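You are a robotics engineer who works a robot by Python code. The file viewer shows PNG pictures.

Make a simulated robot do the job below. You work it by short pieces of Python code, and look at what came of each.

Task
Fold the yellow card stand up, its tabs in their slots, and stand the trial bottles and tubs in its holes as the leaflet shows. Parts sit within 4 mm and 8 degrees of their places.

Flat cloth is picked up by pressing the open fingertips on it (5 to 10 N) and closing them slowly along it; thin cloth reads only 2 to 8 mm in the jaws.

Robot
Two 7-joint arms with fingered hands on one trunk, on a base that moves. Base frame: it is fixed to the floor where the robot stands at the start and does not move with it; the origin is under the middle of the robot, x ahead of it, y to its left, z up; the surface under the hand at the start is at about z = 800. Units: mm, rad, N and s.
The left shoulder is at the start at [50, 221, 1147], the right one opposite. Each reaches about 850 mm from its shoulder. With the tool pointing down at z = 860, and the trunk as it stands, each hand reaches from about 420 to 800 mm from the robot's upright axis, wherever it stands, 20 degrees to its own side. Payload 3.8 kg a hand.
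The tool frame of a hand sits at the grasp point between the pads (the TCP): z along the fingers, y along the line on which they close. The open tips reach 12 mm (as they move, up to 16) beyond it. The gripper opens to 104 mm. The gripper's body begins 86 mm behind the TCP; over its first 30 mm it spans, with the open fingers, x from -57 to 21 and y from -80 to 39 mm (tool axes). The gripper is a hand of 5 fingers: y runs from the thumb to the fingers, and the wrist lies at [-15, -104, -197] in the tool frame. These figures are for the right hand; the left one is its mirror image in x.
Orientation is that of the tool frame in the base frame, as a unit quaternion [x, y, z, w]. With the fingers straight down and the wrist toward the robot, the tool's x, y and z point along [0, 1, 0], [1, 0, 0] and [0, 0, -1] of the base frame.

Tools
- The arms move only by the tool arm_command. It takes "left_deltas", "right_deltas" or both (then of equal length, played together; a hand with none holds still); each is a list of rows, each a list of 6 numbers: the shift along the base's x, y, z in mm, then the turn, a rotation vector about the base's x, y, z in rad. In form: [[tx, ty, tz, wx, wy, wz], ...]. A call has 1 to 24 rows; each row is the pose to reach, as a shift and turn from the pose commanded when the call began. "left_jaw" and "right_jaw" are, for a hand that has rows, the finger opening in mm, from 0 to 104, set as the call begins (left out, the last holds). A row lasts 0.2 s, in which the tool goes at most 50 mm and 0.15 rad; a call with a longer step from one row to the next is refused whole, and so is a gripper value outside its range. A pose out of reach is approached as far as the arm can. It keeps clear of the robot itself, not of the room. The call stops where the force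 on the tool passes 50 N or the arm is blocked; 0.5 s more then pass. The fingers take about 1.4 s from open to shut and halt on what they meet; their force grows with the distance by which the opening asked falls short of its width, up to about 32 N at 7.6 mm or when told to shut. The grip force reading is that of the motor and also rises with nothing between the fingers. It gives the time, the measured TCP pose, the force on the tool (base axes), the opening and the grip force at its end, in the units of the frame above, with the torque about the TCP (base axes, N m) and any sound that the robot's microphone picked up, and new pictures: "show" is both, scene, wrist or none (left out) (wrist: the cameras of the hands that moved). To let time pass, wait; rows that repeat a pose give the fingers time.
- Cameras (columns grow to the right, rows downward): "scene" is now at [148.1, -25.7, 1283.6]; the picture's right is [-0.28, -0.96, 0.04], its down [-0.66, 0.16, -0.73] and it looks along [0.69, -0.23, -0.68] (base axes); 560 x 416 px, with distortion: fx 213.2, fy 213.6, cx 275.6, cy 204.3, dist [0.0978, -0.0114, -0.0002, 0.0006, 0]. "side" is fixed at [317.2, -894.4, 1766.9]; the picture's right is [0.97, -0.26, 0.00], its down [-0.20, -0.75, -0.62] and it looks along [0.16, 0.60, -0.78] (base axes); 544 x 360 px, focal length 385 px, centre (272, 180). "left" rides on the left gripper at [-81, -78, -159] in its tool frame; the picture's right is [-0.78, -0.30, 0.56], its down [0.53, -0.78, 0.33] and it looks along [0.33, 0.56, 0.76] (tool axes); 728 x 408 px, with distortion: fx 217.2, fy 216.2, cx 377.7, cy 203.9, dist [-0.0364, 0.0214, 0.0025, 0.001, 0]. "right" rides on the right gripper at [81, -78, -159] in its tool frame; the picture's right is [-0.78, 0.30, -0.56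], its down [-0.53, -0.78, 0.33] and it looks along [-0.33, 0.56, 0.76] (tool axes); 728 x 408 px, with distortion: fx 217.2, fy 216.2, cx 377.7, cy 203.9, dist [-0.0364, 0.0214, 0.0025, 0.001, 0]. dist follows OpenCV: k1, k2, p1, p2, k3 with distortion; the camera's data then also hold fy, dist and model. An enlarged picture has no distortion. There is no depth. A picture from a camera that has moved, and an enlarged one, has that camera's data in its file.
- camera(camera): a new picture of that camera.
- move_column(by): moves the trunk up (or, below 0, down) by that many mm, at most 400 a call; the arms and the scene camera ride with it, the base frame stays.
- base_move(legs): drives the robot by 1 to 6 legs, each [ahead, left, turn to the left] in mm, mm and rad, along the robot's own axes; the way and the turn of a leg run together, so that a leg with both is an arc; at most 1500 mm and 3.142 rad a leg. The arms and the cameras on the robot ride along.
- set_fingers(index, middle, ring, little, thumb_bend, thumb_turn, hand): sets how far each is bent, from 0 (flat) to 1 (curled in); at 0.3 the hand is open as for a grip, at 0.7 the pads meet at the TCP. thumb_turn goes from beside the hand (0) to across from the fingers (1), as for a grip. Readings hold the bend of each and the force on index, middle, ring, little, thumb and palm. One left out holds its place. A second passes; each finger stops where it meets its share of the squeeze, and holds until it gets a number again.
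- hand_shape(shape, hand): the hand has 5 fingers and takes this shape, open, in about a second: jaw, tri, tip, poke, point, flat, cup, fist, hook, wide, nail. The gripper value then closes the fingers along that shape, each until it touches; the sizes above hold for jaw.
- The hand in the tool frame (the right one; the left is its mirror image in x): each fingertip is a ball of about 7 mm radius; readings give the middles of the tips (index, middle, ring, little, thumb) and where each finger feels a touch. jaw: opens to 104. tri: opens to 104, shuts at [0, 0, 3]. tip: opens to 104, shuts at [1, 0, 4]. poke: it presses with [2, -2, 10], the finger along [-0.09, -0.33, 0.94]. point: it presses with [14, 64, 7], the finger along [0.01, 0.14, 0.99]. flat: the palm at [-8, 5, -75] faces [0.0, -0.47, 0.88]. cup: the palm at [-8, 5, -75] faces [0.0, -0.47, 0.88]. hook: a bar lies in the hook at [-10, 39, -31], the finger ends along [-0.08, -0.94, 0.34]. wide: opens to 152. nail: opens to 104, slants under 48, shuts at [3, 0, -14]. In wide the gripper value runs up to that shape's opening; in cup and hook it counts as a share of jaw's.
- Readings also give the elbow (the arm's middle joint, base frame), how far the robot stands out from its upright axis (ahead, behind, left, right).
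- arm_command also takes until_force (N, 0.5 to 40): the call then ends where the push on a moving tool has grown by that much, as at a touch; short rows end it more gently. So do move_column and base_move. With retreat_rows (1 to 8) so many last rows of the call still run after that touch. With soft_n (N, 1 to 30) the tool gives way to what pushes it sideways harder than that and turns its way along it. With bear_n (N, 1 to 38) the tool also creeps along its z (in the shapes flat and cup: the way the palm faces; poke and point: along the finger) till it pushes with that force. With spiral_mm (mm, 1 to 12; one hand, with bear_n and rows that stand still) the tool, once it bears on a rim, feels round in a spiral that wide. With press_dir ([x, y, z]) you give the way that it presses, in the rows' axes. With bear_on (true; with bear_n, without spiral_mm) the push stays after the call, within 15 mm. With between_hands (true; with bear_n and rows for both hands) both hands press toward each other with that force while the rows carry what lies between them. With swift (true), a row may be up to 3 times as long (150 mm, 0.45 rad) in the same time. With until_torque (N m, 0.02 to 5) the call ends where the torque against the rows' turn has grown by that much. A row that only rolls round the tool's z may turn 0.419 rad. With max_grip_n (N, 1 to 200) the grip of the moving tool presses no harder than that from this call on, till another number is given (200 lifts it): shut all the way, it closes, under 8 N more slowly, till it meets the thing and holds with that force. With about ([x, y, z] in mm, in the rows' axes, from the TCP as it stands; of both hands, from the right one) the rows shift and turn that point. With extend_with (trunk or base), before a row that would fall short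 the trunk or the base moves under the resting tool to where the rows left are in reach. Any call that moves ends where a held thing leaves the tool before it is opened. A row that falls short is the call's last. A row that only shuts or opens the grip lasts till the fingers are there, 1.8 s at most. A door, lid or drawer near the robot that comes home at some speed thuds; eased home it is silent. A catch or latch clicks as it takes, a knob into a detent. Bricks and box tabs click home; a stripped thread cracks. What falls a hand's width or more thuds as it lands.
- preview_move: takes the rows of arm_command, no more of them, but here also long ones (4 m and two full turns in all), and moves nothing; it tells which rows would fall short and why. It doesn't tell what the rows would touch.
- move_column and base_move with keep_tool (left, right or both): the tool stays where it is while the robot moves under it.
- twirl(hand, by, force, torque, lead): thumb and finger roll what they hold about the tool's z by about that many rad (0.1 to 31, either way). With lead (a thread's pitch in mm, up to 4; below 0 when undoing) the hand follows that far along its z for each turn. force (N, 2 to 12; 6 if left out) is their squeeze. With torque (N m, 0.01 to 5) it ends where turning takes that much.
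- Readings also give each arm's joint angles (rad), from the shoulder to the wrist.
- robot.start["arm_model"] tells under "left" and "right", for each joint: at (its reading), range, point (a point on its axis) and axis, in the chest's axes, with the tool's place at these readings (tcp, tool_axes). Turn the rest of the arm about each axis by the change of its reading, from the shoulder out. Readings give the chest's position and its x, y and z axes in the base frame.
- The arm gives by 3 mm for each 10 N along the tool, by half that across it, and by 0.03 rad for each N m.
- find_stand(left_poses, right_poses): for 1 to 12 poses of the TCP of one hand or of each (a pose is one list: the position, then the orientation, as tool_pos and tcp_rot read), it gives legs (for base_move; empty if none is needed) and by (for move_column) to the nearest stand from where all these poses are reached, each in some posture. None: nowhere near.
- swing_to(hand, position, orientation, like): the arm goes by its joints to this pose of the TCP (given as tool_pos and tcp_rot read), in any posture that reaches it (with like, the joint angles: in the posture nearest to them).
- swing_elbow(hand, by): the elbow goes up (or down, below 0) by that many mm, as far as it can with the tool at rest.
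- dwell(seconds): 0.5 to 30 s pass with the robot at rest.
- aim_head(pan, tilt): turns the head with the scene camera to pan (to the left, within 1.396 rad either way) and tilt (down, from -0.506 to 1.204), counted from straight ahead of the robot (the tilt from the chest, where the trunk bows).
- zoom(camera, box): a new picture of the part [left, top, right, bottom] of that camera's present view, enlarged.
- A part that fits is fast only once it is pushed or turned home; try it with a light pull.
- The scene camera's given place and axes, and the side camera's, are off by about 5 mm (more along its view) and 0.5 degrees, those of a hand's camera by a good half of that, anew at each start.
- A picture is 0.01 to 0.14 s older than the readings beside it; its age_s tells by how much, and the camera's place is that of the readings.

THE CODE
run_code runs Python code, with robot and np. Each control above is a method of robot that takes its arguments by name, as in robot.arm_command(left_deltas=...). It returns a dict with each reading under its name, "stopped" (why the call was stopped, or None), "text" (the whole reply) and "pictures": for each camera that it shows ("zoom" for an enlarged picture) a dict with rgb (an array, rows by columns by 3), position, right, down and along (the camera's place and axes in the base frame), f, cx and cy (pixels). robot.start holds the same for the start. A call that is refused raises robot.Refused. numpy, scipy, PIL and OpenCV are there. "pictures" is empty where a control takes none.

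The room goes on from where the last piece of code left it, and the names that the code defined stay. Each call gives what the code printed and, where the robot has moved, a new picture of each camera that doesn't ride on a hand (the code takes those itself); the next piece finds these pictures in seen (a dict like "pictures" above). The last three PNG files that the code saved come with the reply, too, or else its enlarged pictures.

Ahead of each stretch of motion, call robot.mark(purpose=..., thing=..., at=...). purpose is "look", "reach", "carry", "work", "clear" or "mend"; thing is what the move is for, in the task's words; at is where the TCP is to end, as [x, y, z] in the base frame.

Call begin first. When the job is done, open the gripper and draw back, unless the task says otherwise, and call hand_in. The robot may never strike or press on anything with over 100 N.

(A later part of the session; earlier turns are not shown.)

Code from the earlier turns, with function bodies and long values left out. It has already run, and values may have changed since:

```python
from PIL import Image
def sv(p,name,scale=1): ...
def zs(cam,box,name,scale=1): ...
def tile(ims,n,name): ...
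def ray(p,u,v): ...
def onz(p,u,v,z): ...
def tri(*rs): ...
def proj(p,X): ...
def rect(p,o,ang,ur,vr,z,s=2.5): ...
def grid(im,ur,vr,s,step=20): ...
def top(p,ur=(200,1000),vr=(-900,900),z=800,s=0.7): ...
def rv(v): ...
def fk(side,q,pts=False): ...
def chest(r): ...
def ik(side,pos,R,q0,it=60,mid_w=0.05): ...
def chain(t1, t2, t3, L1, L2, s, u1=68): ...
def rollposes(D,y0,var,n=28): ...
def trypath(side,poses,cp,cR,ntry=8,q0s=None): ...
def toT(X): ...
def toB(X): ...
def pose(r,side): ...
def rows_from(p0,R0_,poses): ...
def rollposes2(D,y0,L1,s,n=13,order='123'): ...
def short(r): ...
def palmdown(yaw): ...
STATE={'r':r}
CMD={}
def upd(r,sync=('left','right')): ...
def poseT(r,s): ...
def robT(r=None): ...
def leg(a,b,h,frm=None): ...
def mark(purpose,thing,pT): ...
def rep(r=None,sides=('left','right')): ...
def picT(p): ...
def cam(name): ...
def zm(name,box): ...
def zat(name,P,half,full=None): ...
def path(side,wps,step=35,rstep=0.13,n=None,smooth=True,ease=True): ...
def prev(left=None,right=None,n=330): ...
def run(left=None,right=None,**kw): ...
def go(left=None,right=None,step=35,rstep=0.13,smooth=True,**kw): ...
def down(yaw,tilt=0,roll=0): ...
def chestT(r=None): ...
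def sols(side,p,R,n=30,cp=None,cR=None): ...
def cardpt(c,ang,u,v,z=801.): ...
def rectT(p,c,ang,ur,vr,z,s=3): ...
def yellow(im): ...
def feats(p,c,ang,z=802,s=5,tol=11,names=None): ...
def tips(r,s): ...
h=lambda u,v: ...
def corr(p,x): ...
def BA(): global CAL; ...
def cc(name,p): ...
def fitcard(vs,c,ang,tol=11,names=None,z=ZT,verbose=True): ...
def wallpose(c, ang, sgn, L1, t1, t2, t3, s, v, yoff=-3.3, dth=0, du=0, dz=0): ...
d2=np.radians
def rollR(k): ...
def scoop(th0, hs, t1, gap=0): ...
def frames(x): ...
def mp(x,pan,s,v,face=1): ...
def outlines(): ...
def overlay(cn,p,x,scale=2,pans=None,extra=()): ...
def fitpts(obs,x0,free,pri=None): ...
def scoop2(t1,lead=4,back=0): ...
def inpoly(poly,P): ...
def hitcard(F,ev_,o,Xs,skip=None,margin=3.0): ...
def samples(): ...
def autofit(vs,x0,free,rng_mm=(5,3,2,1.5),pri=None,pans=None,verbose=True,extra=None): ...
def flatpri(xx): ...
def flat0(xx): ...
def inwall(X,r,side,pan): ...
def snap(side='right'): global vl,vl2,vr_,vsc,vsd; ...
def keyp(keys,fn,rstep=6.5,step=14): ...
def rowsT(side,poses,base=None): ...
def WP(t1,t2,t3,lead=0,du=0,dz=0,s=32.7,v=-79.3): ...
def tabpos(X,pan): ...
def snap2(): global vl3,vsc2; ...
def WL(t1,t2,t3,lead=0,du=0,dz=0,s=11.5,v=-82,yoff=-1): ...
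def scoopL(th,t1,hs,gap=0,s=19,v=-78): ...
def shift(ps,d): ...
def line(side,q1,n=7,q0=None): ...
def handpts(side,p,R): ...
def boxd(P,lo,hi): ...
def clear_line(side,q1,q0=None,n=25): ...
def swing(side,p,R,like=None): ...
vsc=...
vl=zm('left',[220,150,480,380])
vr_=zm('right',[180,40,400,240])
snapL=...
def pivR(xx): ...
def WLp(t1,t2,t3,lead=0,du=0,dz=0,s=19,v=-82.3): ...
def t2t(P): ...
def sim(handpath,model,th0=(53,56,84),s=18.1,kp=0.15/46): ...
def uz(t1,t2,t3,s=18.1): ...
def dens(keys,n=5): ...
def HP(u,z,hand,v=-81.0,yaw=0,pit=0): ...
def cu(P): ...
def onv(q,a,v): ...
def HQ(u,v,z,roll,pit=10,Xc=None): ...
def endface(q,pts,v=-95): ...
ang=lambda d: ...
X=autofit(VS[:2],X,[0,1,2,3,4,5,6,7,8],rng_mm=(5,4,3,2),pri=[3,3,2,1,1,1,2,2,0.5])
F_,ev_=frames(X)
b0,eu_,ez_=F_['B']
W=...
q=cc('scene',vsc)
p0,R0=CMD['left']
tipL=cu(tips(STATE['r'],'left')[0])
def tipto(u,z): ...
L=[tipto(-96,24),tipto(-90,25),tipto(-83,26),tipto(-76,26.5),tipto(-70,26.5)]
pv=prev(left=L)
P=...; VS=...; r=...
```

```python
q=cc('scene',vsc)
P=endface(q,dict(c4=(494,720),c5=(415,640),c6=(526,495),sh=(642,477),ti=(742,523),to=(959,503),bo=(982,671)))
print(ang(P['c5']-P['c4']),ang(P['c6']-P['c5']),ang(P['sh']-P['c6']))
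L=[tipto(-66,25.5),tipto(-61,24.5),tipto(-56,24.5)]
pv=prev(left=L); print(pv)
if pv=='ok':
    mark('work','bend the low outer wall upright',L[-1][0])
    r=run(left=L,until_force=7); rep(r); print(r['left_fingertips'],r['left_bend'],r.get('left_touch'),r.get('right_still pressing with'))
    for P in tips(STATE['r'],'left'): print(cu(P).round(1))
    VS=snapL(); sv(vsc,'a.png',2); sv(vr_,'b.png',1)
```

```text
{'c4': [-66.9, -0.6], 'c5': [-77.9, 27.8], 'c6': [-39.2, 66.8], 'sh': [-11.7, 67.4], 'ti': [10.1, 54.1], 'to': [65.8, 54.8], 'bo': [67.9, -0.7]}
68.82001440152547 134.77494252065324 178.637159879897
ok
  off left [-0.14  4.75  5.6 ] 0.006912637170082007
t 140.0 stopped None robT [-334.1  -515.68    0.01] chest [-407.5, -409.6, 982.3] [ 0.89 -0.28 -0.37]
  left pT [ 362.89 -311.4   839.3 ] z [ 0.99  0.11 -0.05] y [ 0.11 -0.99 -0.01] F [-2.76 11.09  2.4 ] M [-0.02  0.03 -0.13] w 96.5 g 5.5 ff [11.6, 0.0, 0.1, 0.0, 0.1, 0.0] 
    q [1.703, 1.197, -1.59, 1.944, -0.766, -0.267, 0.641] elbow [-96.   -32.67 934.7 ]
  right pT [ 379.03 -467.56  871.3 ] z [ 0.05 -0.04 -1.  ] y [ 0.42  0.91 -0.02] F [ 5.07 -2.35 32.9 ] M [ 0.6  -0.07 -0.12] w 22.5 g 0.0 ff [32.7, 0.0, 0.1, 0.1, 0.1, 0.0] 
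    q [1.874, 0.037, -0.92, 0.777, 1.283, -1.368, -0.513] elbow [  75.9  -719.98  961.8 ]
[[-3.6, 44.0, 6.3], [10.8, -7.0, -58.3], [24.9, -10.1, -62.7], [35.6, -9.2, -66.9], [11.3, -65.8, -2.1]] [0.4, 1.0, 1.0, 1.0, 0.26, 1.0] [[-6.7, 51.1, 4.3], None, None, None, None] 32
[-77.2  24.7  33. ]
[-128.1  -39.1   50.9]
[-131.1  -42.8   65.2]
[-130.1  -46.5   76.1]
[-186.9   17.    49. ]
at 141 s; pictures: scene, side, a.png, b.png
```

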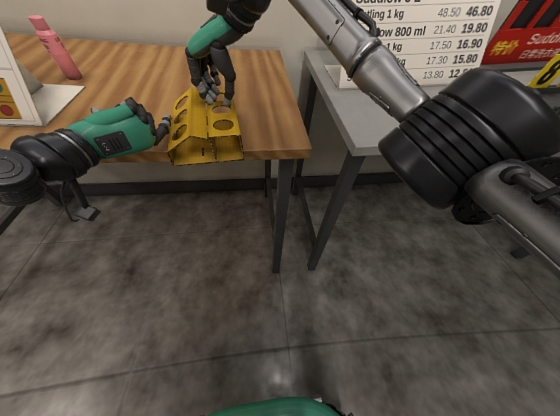

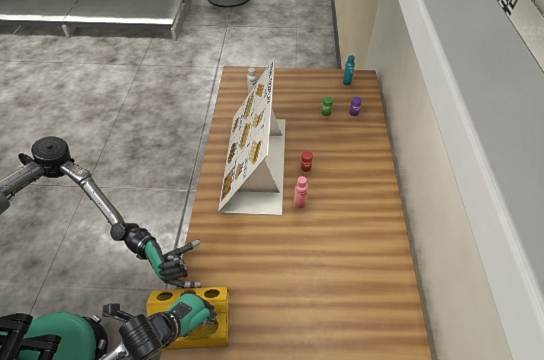

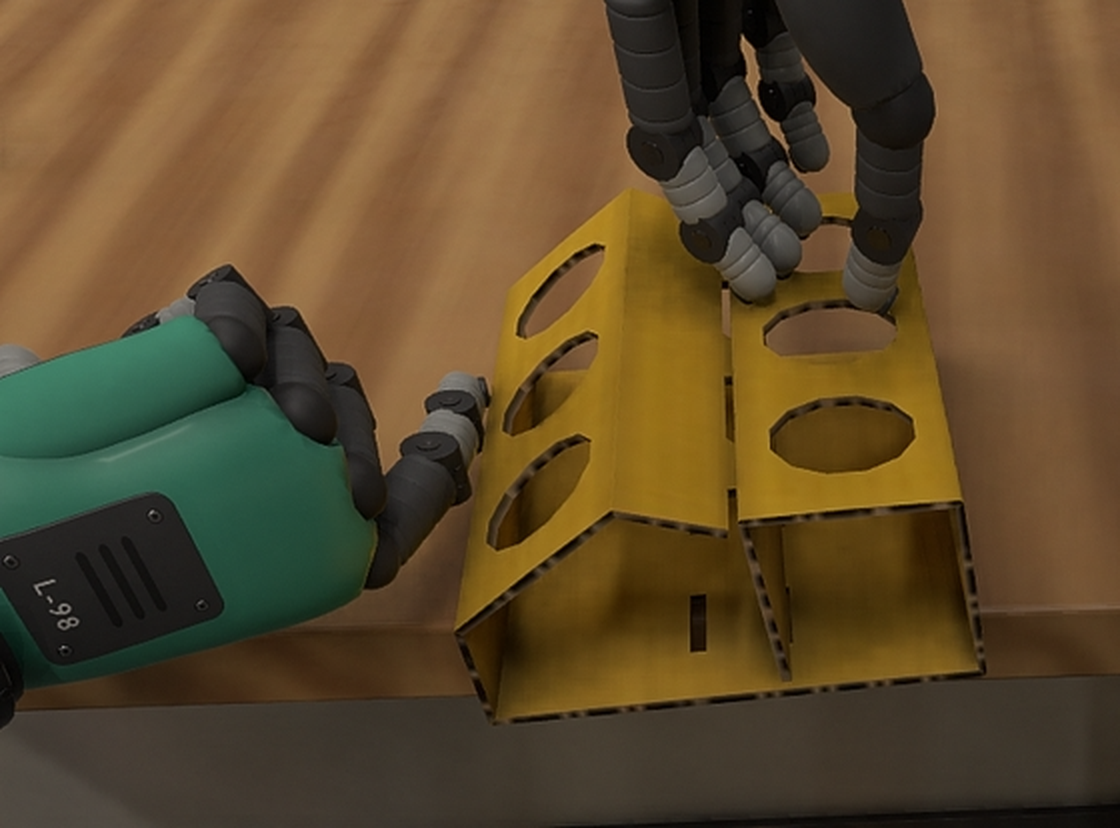

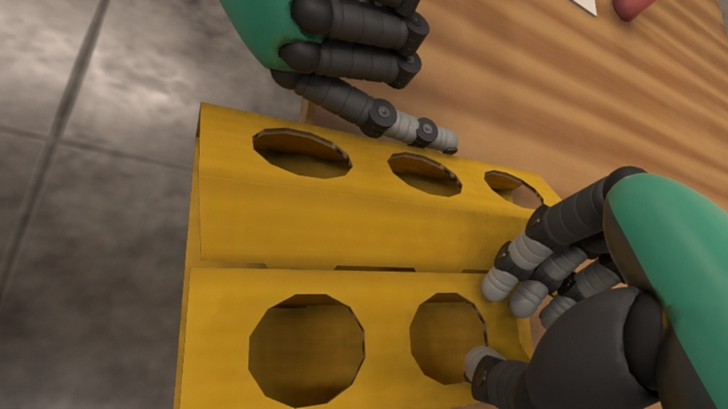

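```python
q=cc('scene',vsc)
P=endface(q,dict(c4=(496,721),c5=(459,635),c6=(613,515),sh=(726,534),ti=(743,523),to=(959,503),bo=(982,671)))
print(ang(P['c5']-P['c4']),ang(P['c6']-P['c5']),ang(P['sh']-P['c6']))
print(toT(STATE['r']['left_contact_force']),STATE['r'].get('left_mean force'))
z1=zat('right',b0+10*eu_-30*ev_+45*ez_,50); z2=zat('scene',b0+8*eu_-60*ev_+45*ez_,22)
```

```text
{'c4': [-67.0, -0.8], 'c5': [-67.4, 28.3], 'c6': [-20.9, 59.7], 'sh': [4.8, 49.7], 'ti': [9.9, 54.4], 'to': [65.5, 55.1], 'bo': [67.6, -0.4]}
89.03647222046176 145.99211258892706 201.2120737177867
[-2.76 11.09  2.4 ] None
at 141 s; pictures: 677_zoom.png, 679_zoom.png
```

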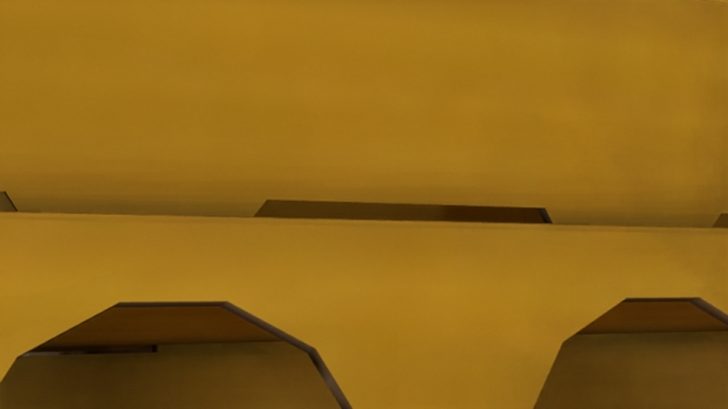

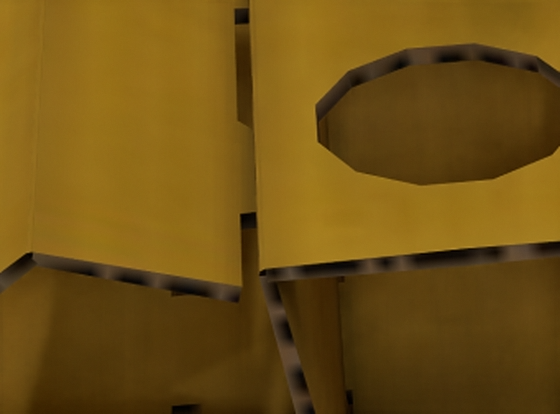

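```python
pc_,Rc_=CMD['left']
L=[(pc_+3.5*eu_-2.0*ez_,Rc_)]*2+[(pc_-10*eu_-2*ez_,Rc_),(pc_-30*eu_-4*ev_-1*ez_,Rc_)]
pv=prev(left=L); print(pv)
if pv=='ok':
    mark('work','bend the low outer wall upright',L[0][0])
    r=run(left=L[:2],until_force=5); rep(r,('left',)); print(r['left_fingertips'],r.get('left_touch'))
    za=zm('scene',[100,60,260,180]); sv(za,'a.png',2)
    mark('clear','outer wall of the low tier',L[-1][0])
    r=run(left=L[2:]); rep(r); print(r['left_fingertips'],r['left_bend'],r.get('left_touch'),r.get('right_still pressing with'))
    for P in tips(STATE['r'],'left'): print(cu(P).round(1))
    VS=snapL(); sv(vsc,'b.png',2); sv(vr_,'c.png',1)
```

```text
ok
  off left [-0.01  6.3  10.6 ] 0.01654616893069707
t 141.7 stopped None robT [-334.07 -515.78    0.01] chest [-405.8, -410.5, 981.5] [ 0.89 -0.28 -0.37]
  left pT [ 363.41 -313.34  842.3 ] z [ 0.99  0.12 -0.04] y [ 0.12 -0.99  0.01] F [-0.98 12.09  6.4 ] M [-0.3  -0.01  0.  ] w 101.5 g 6.9 ff [13.8, 0.1, 0.0, 0.1, 0.1, 0.1] 
    q [1.696, 1.189, -1.583, 1.943, -0.768, -0.286, 0.646] elbow [-92.08 -32.44 931.1 ]
[[-8.4, 47.4, 4.7], [10.8, -7.0, -58.3], [24.9, -10.1, -62.7], [35.6, -9.2, -66.9], [11.3, -65.8, -2.1]] [[-12.7, 54.6, 2.9], None, None, None, None]
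  off left [-0.09 -8.05 -5.7 ] 0.015589488042195421
t 142.7 stopped None robT [-334.13 -515.9     0.01] chest [-407.4, -411.5, 981.4] [ 0.89 -0.28 -0.37]
  left pT [ 355.62 -294.84  827.  ] z [ 0.99  0.1  -0.05] y [ 0.1  -0.99 -0.02] F [-0.82 -0.06  0.2 ] M [-0.01  0.03  0.02] w 109.8 g 0.1 ff [0.0, 0.1, 0.1, 0.0, 0.0, 0.1] 
    q [1.566, 1.248, -1.468, 1.943, -0.972, -0.211, 0.801] elbow [-112.13  -24.13  920.9 ]
  right pT [ 378.75 -467.33  870.1 ] z [ 0.05 -0.04 -1.  ] y [ 0.42  0.91 -0.01] F [ 2.55 -1.7  32.5 ] M [ 0.67  0.01 -0.08] w 23.1 g 0.2 ff [32.7, 0.0, 0.0, 0.0, 0.1, 0.0] 
    q [1.874, 0.037, -0.92, 0.778, 1.285, -1.37, -0.513] elbow [  74.1  -720.25  960.2 ]
[[-12.0, 56.2, 4.2], [10.8, -7.0, -58.3], [24.9, -10.1, -62.7], [35.6, -9.2, -66.9], [11.3, -65.8, -2.1]] [0.32, 1.0, 1.0, 1.0, 0.24, 1.0] None 32
[-82.4  16.1  11.8]
[-146.   -44.4   38.9]
[-148.9  -48.    53.2]
[-147.9  -51.6   64.1]
[-204.1   12.5   37.3]
at 143 s; pictures: scene, side, a.png, b.png, c.png
```

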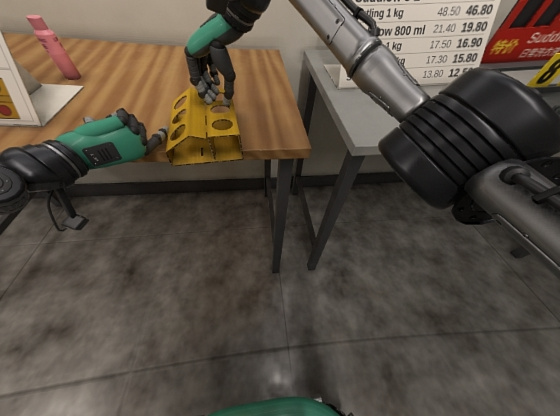

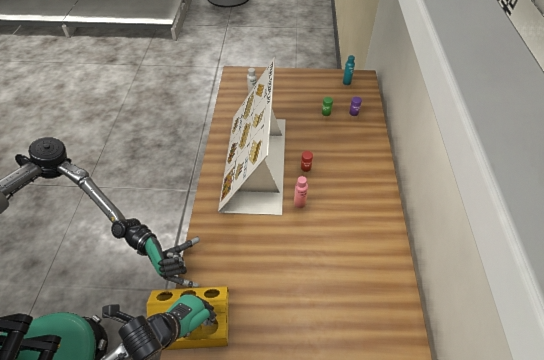

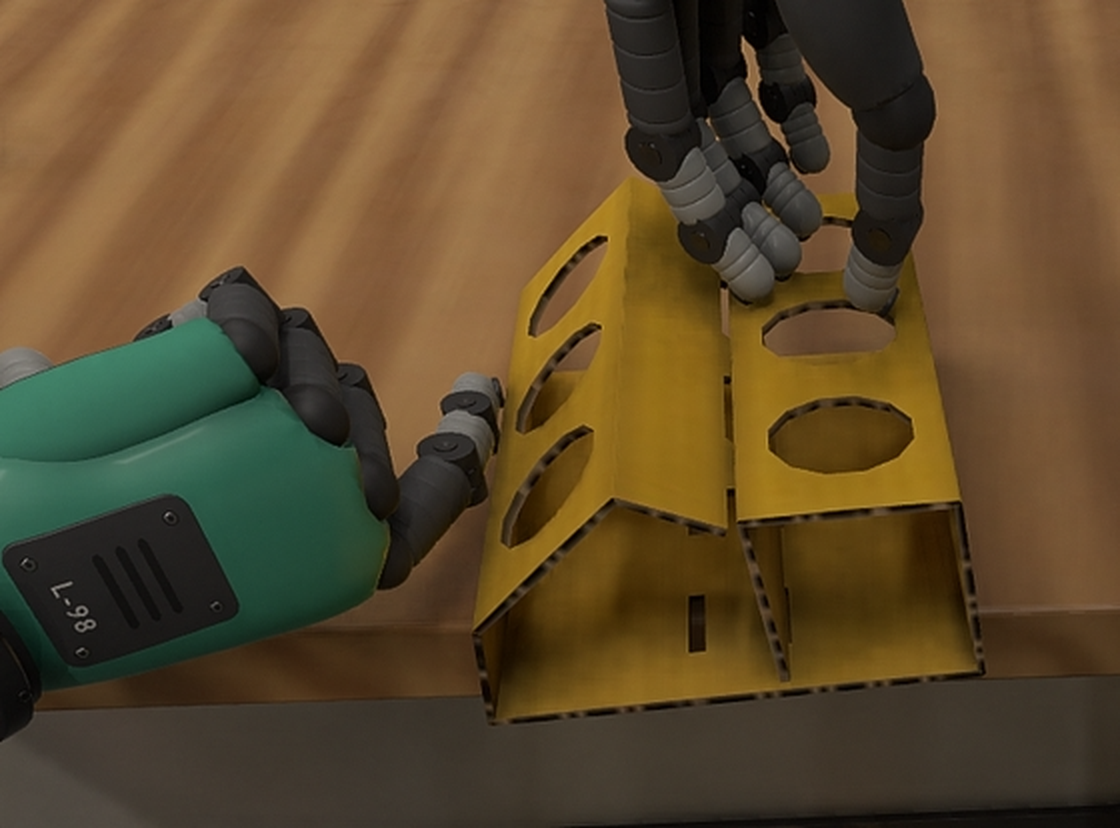

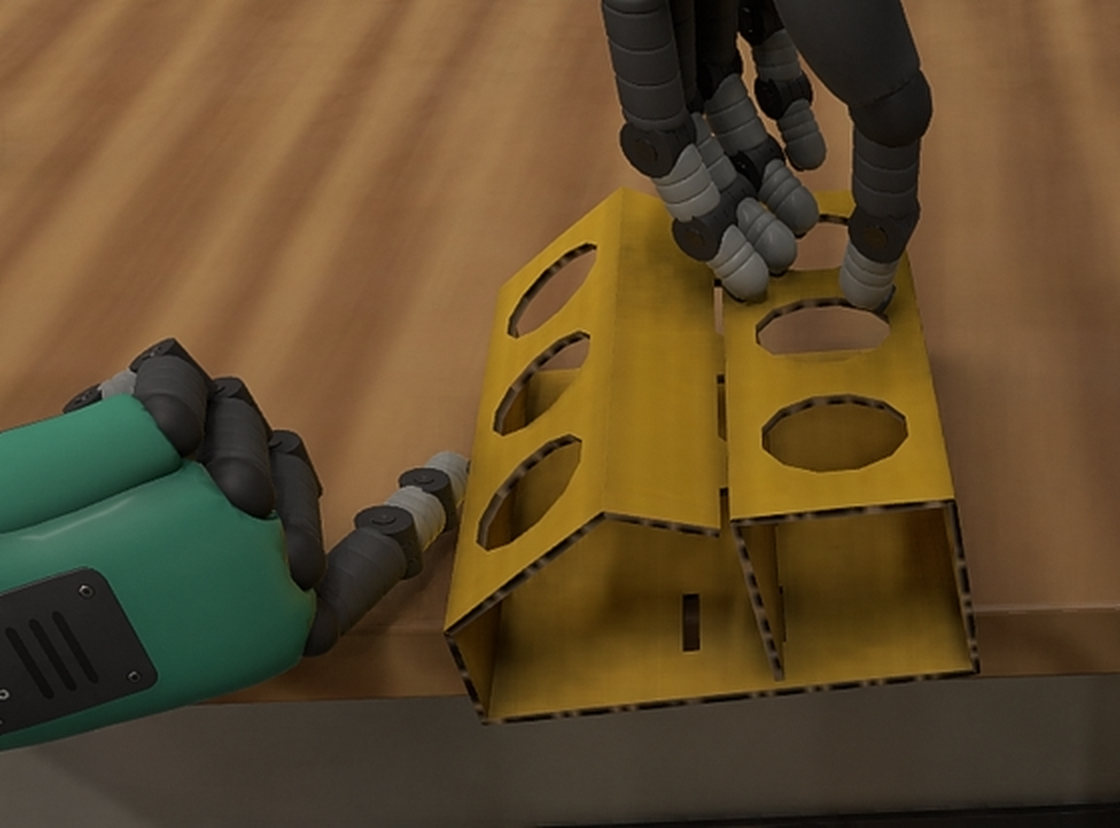

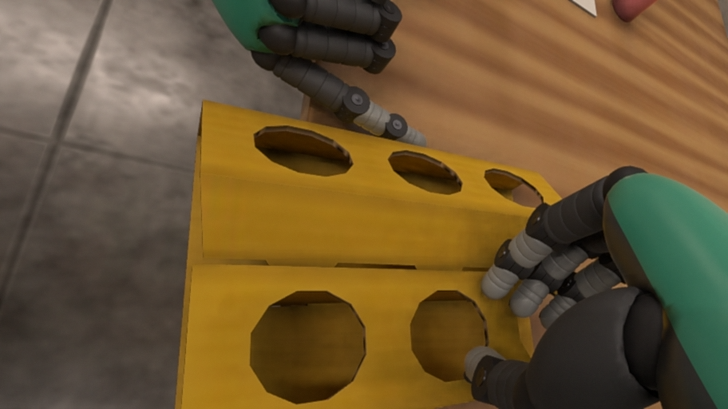

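```python
X[6:9]=[87,58,55]
X=autofit(VS[:2],X,[0,1,2,3,4,5,6,7,8],rng_mm=(4,3,2),pri=[3,3,2,1,1,1,2,2,2]); X[9:11]=0
F_,ev_=frames(X); b0,eu_,ez_=F_['B']
q=cc('scene',vsc)
P=endface(q,dict(c4=(487,720),c5=(449,633),c6=(605,515),sh=(718,533),ti=(735,522),to=(951,502),bo=(976,670)))
print(ang(P['c5']-P['c4']),ang(P['c6']-P['c5']),ang(P['sh']-P['c6']))
Image.fromarray(overlay('scene',vsc,X)).save('o_scene.png'); Image.fromarray(overlay('right',vr_,X)).save('o_right.png')
mark('mend','inner wall of the low tier',cardpt(X[:2],d2(X[2]),-10,-85,858) if False else b0-10*eu_-85*ev_+55*ez_)
r=robot.set_fingers(hand='left',index=0.56,thumb_bend=0.66); upd(r,('left',)); rep(r,('left',)); print(r['left_fingertips'],r['left_bend'],r.get('left_touch'))
```

```text
{'scene:B': (17, 0.78), 'scene:T2': (26, 0.34), 'scene:L1': (3, 0.86), 'scene:L2': (34, 0.13), 'scene:L3': (5, 0.22), 'right:B': (1, 0.09), 'right:T2': (1, 0.16), 'right:L1': (3, 0.58), 'right:L2': (29, 0.25)} shifts [ 0.16  0.91 -0.04 -0.22]
fit [ 357.54 -433.49  -83.72   91.17   87.59   91.09   90.56   56.5    56.63    0.      0.      0.  ]
{'c4': [-66.4, -0.2], 'c5': [-66.9, 29.1], 'c6': [-20.1, 59.7], 'sh': [5.5, 50.0], 'ti': [10.7, 54.7], 'to': [65.9, 55.4], 'bo': [68.3, 0.0]}
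89.0987703743801 146.8138913151078 200.70663609160553
t 144.6 stopped None robT [-334.07 -515.78    0.01] chest [-407.3, -411.2, 981.5] [ 0.89 -0.28 -0.37]
  left pT [ 355.95 -292.94  825.5 ] z [ 0.99  0.1  -0.05] y [ 0.1  -0.99 -0.01] F [-0.7  -0.75  0.6 ] M [ 0.03  0.01 -0.02] w 39.9 g 0.1 ff [0.0, 0.0, 0.0, 0.0, 0.0, 0.0] 
    q [1.559, 1.244, -1.463, 1.937, -0.981, -0.209, 0.808] elbow [-112.13  -24.13  920.9 ]
[[-6.0, 40.4, 7.1], [10.8, -7.0, -58.3], [24.9, -10.1, -62.7], [35.6, -9.2, -66.9], [2.5, -13.3, 3.1]] [0.4, 1.0, 1.0, 1.0, 0.66, 1.0] None
at 145 s; pictures: scene, side, o_scene.png, o_right.png
```

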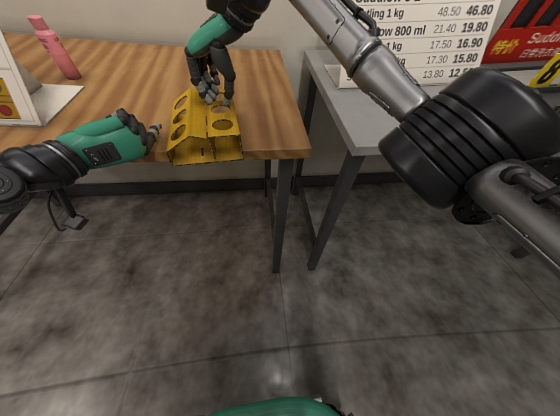

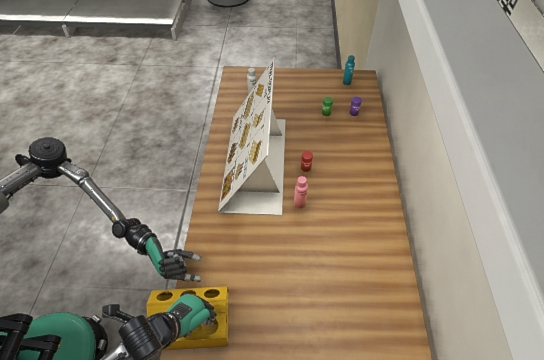

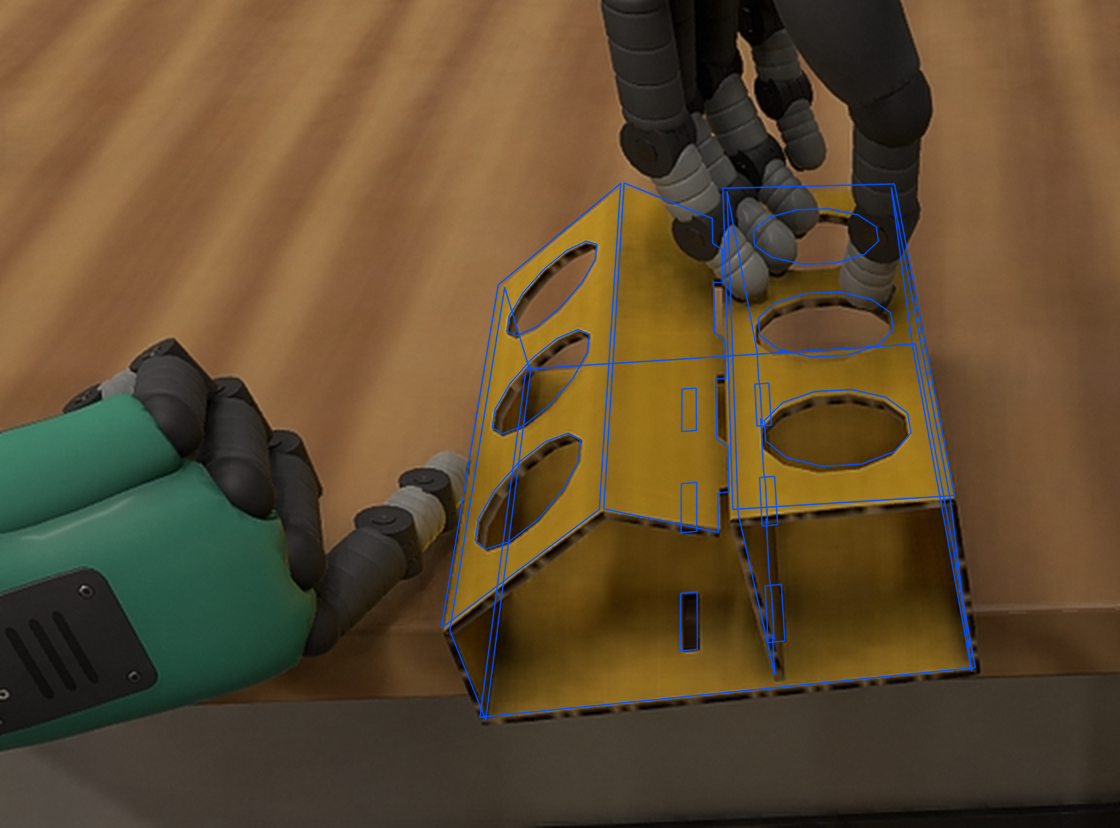

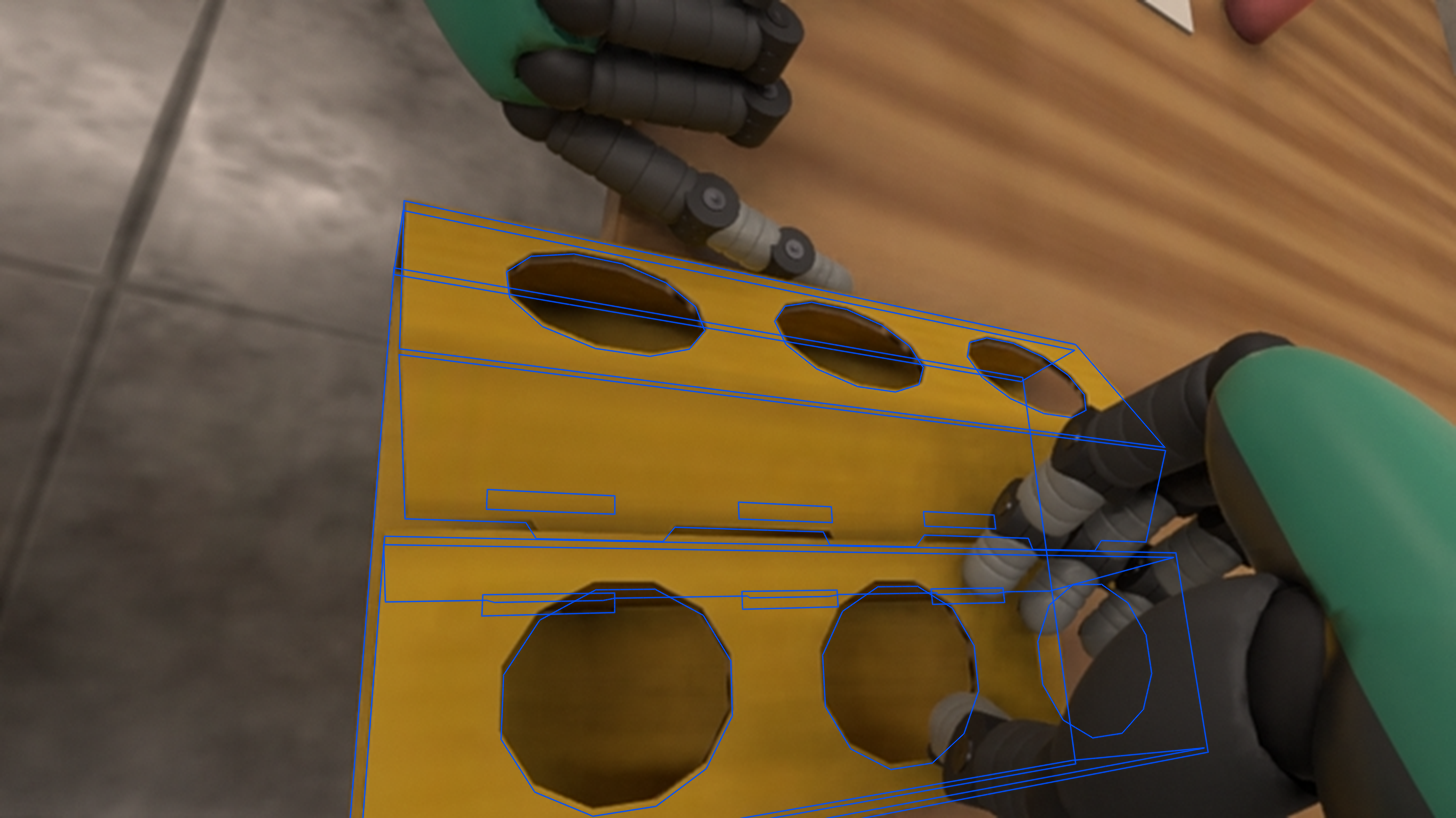

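```python
PC=np.array([-3.5,7.0,2.0])
def HW(t1,t2,t3,lead,v=-81,s=12.5,du=0,dz=0,pit=10):
    u,z,th=chain(d2(t1),d2(t2),d2(t3),30,56.2,s)
    p,R=HQ(-u+du,v,z+dz,t1+t2+t3+lead,0)
    R=R@rv([0,-d2(pit),0])
    return p-R@PC,R
print(HW(90,90,90,0)[1][:,2])
pre=HW(90,56.7,55.5,5,v=-106)
W=[HQ(-146,-25,34,269,3),HQ(-146,-100,42,258,3),HQ(-95,-128,52,238,2),HW(90,56.7,55.5,12,v=-126,du=-18),pre]
L=path('left',W,step=32,rstep=0.12)
Lin=[HW(90,56.7,55.5,5,v=-81)]+keyp([(90,56.7,55.5,5),(90,58,78,16),(90,72,95,18),(90,84,90,15),(90,90,90,12)],HW,rstep=7,step=10)
print(len(L),prev(left=L),prev(left=L[::3]+[pre]+Lin))
tl=np.array([[-6,42,7],[-10,45,-35],[2.5,-13,3],[12,25,-30],[45,20,-45]])
for p,R in L: print(cu(p).round(0),[cu(p+R@t).round(0).tolist() for t in tl])
```

```text
[ 0.98  0.11 -0.17]
12 ok ok
[-145.  -15.   32.] [[-103.0, -8.0, 26.0], [-100.0, -50.0, 24.0], [-158.0, -12.0, 34.0], [-120.0, -44.0, 46.0], [-125.0, -57.0, 79.0]]
[-148.  -46.   37.] [[-105.0, -39.0, 33.0], [-102.0, -81.0, 31.0], [-161.0, -43.0, 38.0], [-123.0, -75.0, 52.0], [-131.0, -89.0, 85.0]]
[-148.  -80.   40.] [[-106.0, -73.0, 39.0], [-102.0, -115.0, 38.0], [-161.0, -77.0, 40.0], [-125.0, -109.0, 57.0], [-135.0, -123.0, 89.0]]
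[-145. -102.   42.] [[-103.0, -94.0, 46.0], [-99.0, -136.0, 44.0], [-159.0, -99.0, 42.0], [-124.0, -131.0, 61.0], [-136.0, -144.0, 93.0]]
[-133. -114.   46.] [[-92.0, -106.0, 54.0], [-87.0, -148.0, 53.0], [-146.0, -111.0, 44.0], [-114.0, -143.0, 67.0], [-129.0, -156.0, 97.0]]
[-114. -123.   50.] [[-73.0, -116.0, 63.0], [-69.0, -158.0, 62.0], [-126.0, -120.0, 47.0], [-96.0, -152.0, 73.0], [-115.0, -166.0, 101.0]]
[ -95. -128.   52.] [[-56.0, -120.0, 69.0], [-51.0, -162.0, 69.0], [-107.0, -125.0, 47.0], [-80.0, -157.0, 76.0], [-102.0, -171.0, 102.0]]
[ -79. -129.   52.] [[-42.0, -122.0, 73.0], [-39.0, -165.0, 74.0], [-91.0, -126.0, 46.0], [-68.0, -158.0, 79.0], [-92.0, -171.0, 102.0]]
[ -64. -130.   52.] [[-29.0, -123.0, 77.0], [-27.0, -165.0, 79.0], [-74.0, -126.0, 45.0], [-56.0, -158.0, 81.0], [-84.0, -170.0, 102.0]]
[ -48. -129.   52.] [[-16.0, -123.0, 80.0], [-16.0, -165.0, 84.0], [-58.0, -126.0, 44.0], [-45.0, -157.0, 82.0], [-75.0, -167.0, 100.0]]
[ -33. -127.   52.] [[-4.0, -121.0, 83.0], [-5.0, -163.0, 88.0], [-42.0, -124.0, 43.0], [-33.0, -154.0, 83.0], [-65.0, -163.0, 98.0]]
[ -16. -107.   52.] [[10.0, -102.0, 86.0], [8.0, -144.0, 90.0], [-24.0, -104.0, 41.0], [-20.0, -135.0, 82.0], [-53.0, -144.0, 93.0]]
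at 145 s; pictures: scene, side
```

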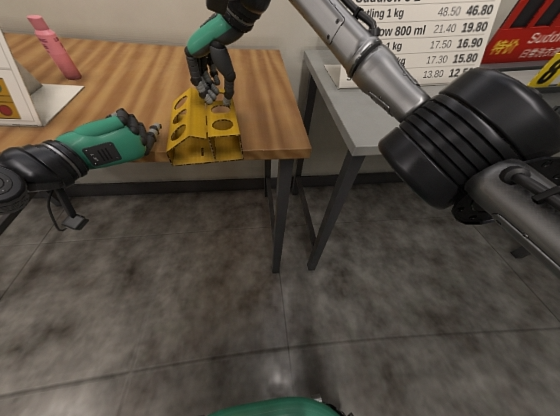

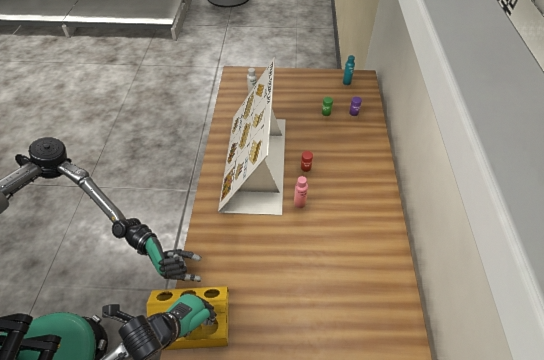

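```python
mark('mend','inner wall of the low tier',Lin[0][0])
r=run(left=L); rep(r); print(r['left_fingertips'],r['left_bend'],r.get('left_touch'),r.get('right_still pressing with'))
VS=snapL()
X=autofit(VS[:2],X,[0,1,2,3,4,5,6,7,8],rng_mm=(4,3,2),pri=[3,3,2,1,1,1,1,1,1]); X[9:11]=0
F_,ev_=frames(X); b0,eu_,ez_=F_['B']
inwall(X,STATE['r'],'left','L3')
Image.fromarray(overlay('scene',vsc,X)).save('o_scene.png'); Image.fromarray(overlay('right',vr_,X)).save('o_right.png'); Image.fromarray(overlay('left',vl,X)).save('o_left.png')
```

```text
t 147.5 stopped None robT [-334.07 -515.78    0.01] chest [-407.1, -411.2, 981.2] [ 0.89 -0.28 -0.37]
  left pT [ 246.7  -428.54  854.7 ] z [ 1.   -0.05 -0.07] y [ 0.04 -0.45  0.89] F [ 0.53 -0.35  0.  ] M [-0.01  0.02 -0.01] w 40.7 g 0.1 ff [0.0, 0.0, 0.0, 0.0, 0.1, 0.1] 
    q [1.316, 0.998, -1.534, 2.206, -1.279, -1.096, 1.587] elbow [-77.15 -64.5  858.  ]
  right pT [ 380.07 -468.16  869.6 ] z [ 0.05 -0.04 -1.  ] y [ 0.42  0.91 -0.02] F [ 3.47 -0.98 32.9 ] M [ 0.63  0.   -0.05] w 23.7 g 0.1 ff [32.2, 0.0, 0.0, 0.0, 0.0, 0.0] 
    q [1.876, 0.037, -0.92, 0.778, 1.285, -1.37, -0.513] elbow [  78.06 -719.49  961.6 ]
[[-6.2, 41.6, 7.0], [10.8, -7.0, -58.3], [24.9, -10.1, -62.7], [35.6, -9.2, -66.9], [2.5, -13.3, 3.1]] [0.39, 1.0, 1.0, 1.0, 0.66, 1.0] None 32
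{'scene:B': (11, 0.17), 'scene:T2': (27, 0.5), 'scene:L2': (35, 0.15), 'scene:L3': (5, 0.1), 'right:B': (4, 0.2), 'right:L1': (4, 0.26), 'right:L2': (33, 0.21)} shifts [ 0.13  0.68  0.04 -0.12]
fit [ 357.46 -433.04  -83.79   90.67   88.08   91.09   91.37   55.7    56.93    0.      0.      0.  ]
s,v,n of TCP,index,middle,ring,little,thumb
 [[6.6, -109.6, 5.8], [15.9, -104.1, -35.5], [-14.6, -165.1, 12.2], [-29.3, -166.9, 14.6], [-40.5, -169.2, 13.2], [4.0, -106.0, 18.9]] tilt 2.7191128013007817 -0.4079930299109269
at 148 s; pictures: scene, side, o_scene.png, o_right.png, o_left.png
```

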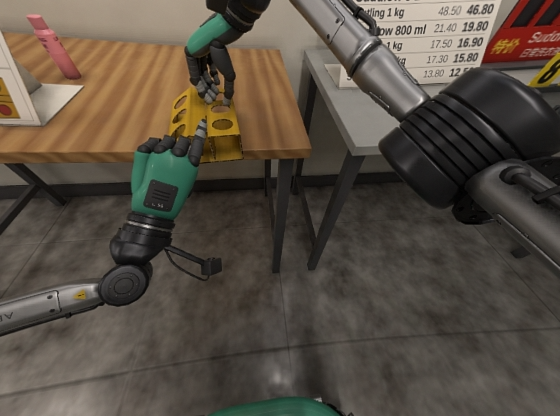

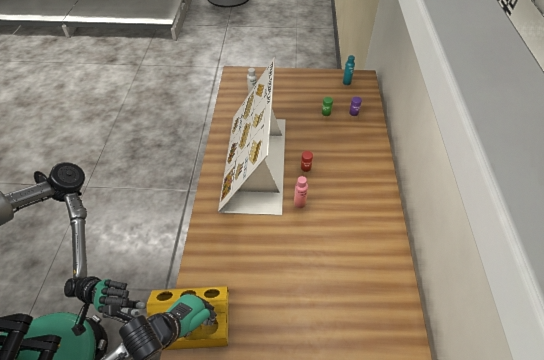

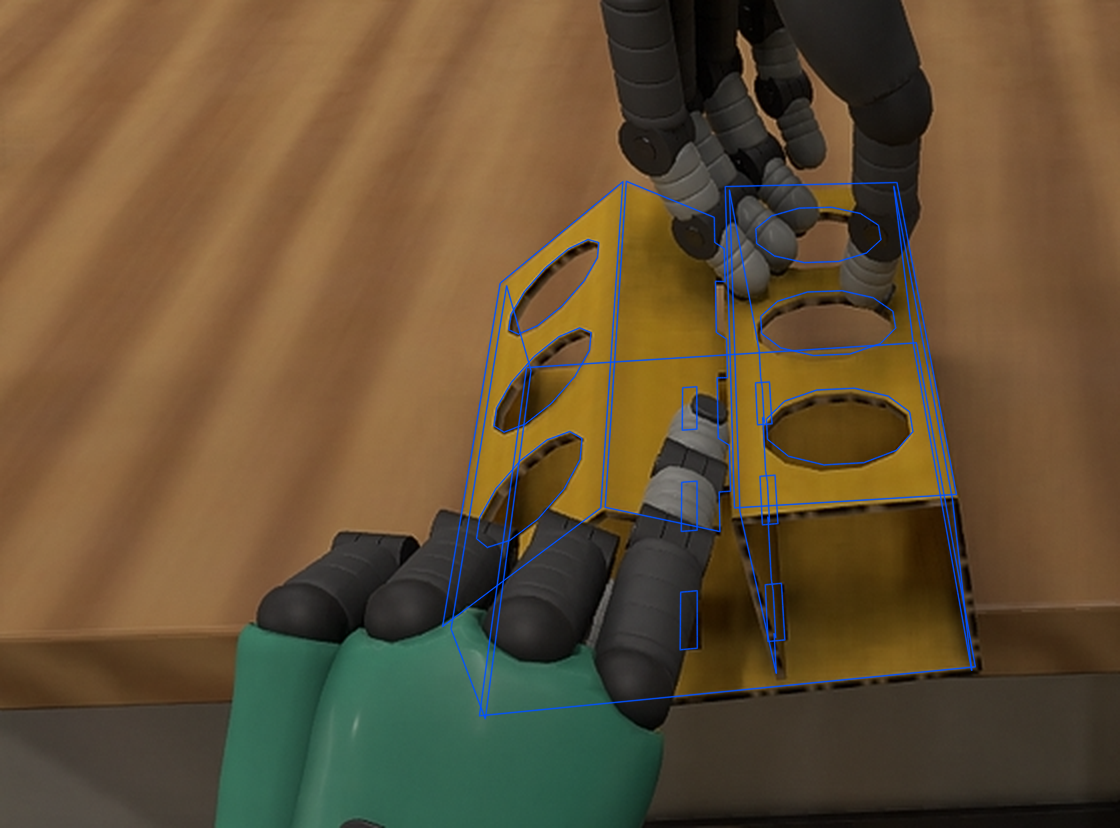

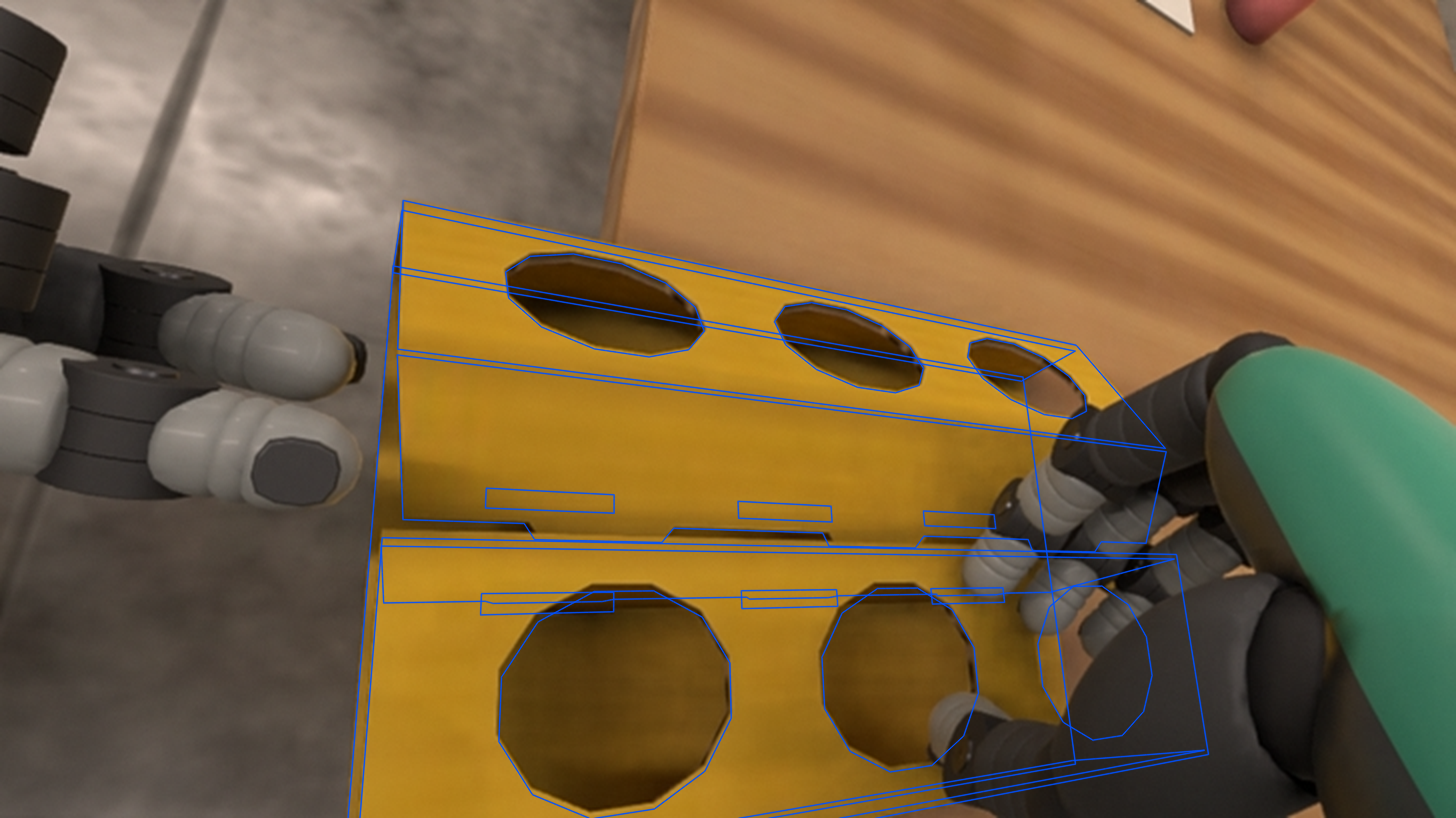

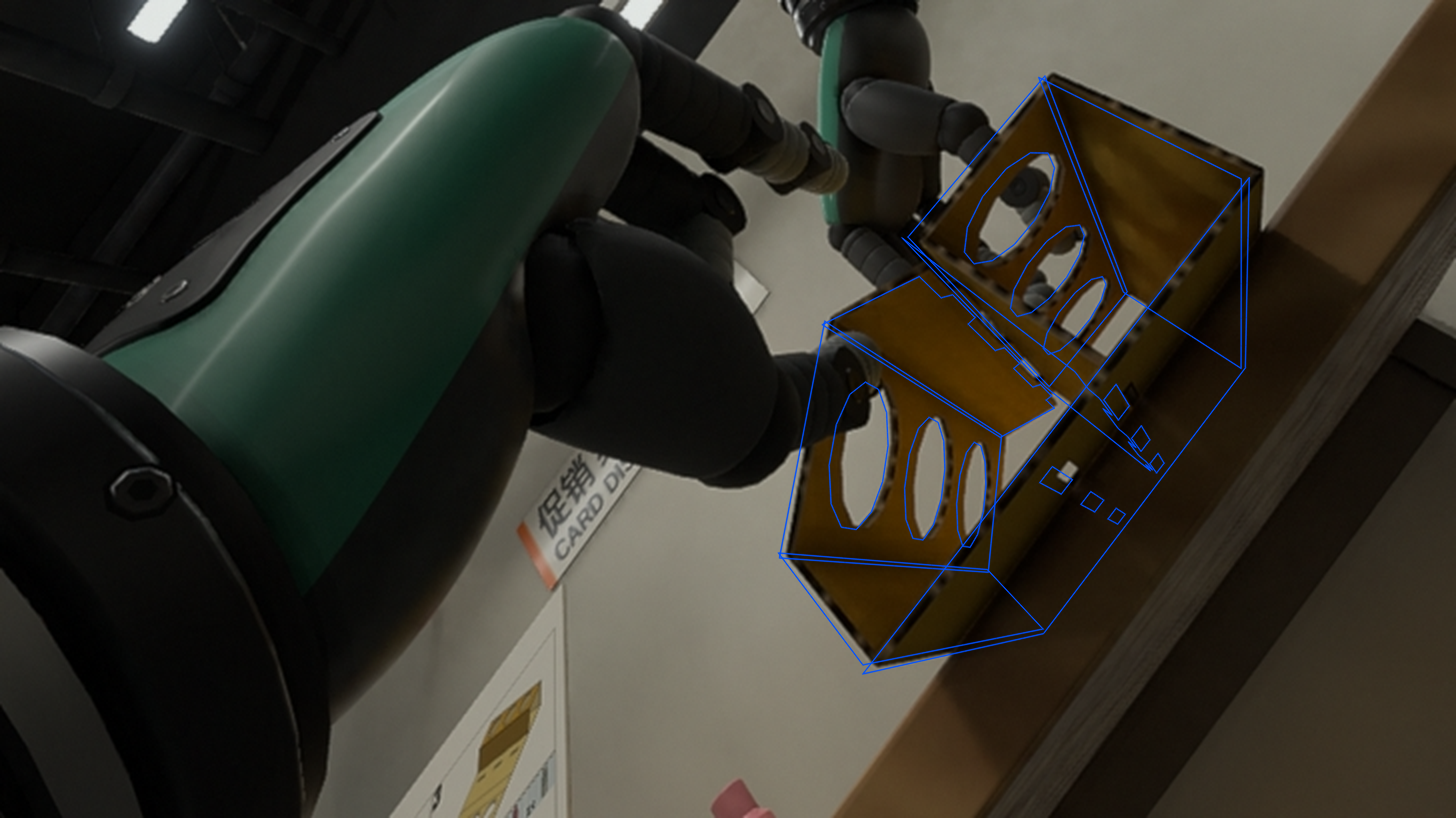

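```python
r=robot.set_fingers(hand='left',index=0.57); STATE['r']=r; print(r['left_fingertips'],r['left_bend'],r.get('left_touch'))
X[6:9]=[90.5,56.3,56.3]
inwall(X,STATE['r'],'left','L3')
Lin=path('left',[HW(90.5,56.3,56.3,-4,v=-93,s=13),HW(90.5,56.3,56.3,-10,v=-80,s=13)],step=10)
print(len(Lin),prev(left=Lin))
```

```text
[[-6.7, 40.0, 7.1], [10.8, -7.0, -58.3], [24.9, -10.1, -62.7], [35.6, -9.2, -66.9], [2.4, -12.9, 2.8]] [0.4, 1.0, 1.0, 1.0, 0.66, 1.0] None
s,v,n of TCP,index,middle,ring,little,thumb
 [[7.0, -109.9, 5.6], [17.5, -104.4, -33.8], [-14.3, -165.4, 11.6], [-29.1, -167.3, 13.7], [-40.3, -169.5, 12.0], [4.2, -106.7, 18.3]] tilt 3.848930477974284 -0.40439260497839047
3 ok
at 149 s; pictures: scene, side
```

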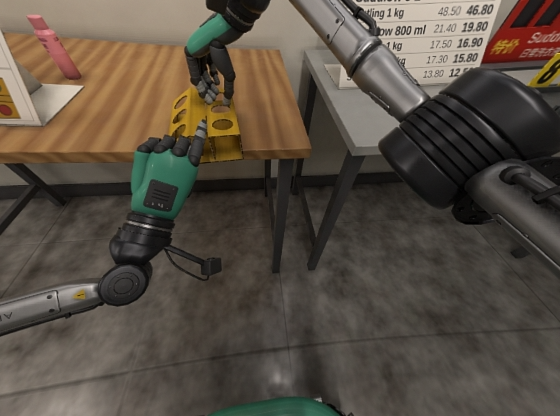

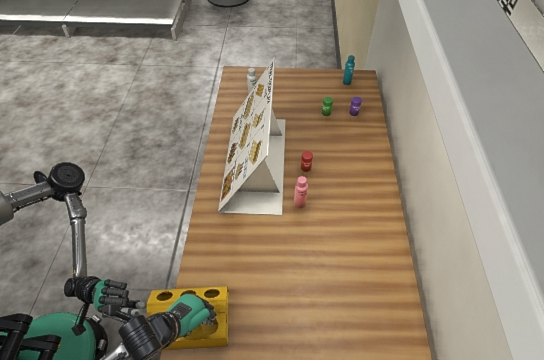

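```python
print(STATE['r']['text'])
pL,RL=poseT(STATE['r'],'left'); Pk=pL+RL@np.array([0,25,-40])
z1=zat('right',Pk,90); z2=zat('scene',Pk,35); z3=zat('left',Pk,110)
```

```text
time_s: 148.5
left_tool_pos: [101.9, -483.7, 855.0]
left_tcp_rot: [0.683, 0.265, 0.505, 0.457]
left_contact_force: [0.3, -0.6, 0.3]
left_mean force: [0.14, -0.33, -0.07]
left_moment: [0.03, -0.01, -0.01]
left_width: 39.5
left_grasp_force: 0.0
left_shape: fingers
left_bend: [0.4, 1.0, 1.0, 1.0, 0.66, 1.0]
left_finger forces: [0.1, 0.0, 0.0, 0.0, 0.0, 0.0]
left_fingertips: [[-6.7, 40.0, 7.1], [10.8, -7.0, -58.3], [24.9, -10.1, -62.7], [35.6, -9.2, -66.9], [2.4, -12.9, 2.8]]
left_joint angles: [1.316, 1.0, -1.534, 2.206, -1.279, -1.094, 1.585]
left_elbow: [-93.3, -37.5, 858.0]
right_tool_pos: [216.4, -562.2, 869.9]
right_tcp_rot: [0.364, 0.931, -0.017, 0.025]
right_contact_force: [2.4, -1.6, 32.2]
right_mean force: [2.37, -1.47, 33.47]
right_still pressing with: 32
right_moment: [0.67, -0.24, -0.04]
right_width: 22.9
right_grasp_force: 0.1
right_shape: jaw
right_bend: [0.61, 0.61, 0.62, 0.62, 0.61, 1.0]
right_finger forces: [32.8, 0.0, 0.0, 0.1, 0.0, 0.1]
right_fingertips: [[6.5, 17.2, 4.8], [-11.1, 18.4, 3.8], [-28.3, 19.7, -0.2], [-41.6, 19.8, -12.2], [0.3, -19.3, 2.4]]
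right_touch: [[11.2, 19.4, 12.0], -, -, -, -]
right_joint angles: [1.874, 0.037, -0.918, 0.78, 1.285, -1.372, -0.513]
right_elbow: [-148.1, -708.4, 961.6]
trunk travel left (down, up): [-72.0, 384.0]
robot x, y, heading: [-477.1, -387.3, -0.303]
stands out: [780.0, 361.0, 512.0, 359.0]
chest position: [-407.2, -411.2, 981.2]
chest axes: [[0.887, -0.2768, -0.3696], [0.2981, 0.9545, 0.0005], [0.3527, -0.1106, 0.9292]]
head pan, tilt: [-0.122, 0.497]
at 149 s; pictures: 704_zoom.png, 706_zoom.png, 708_zoom.png
```

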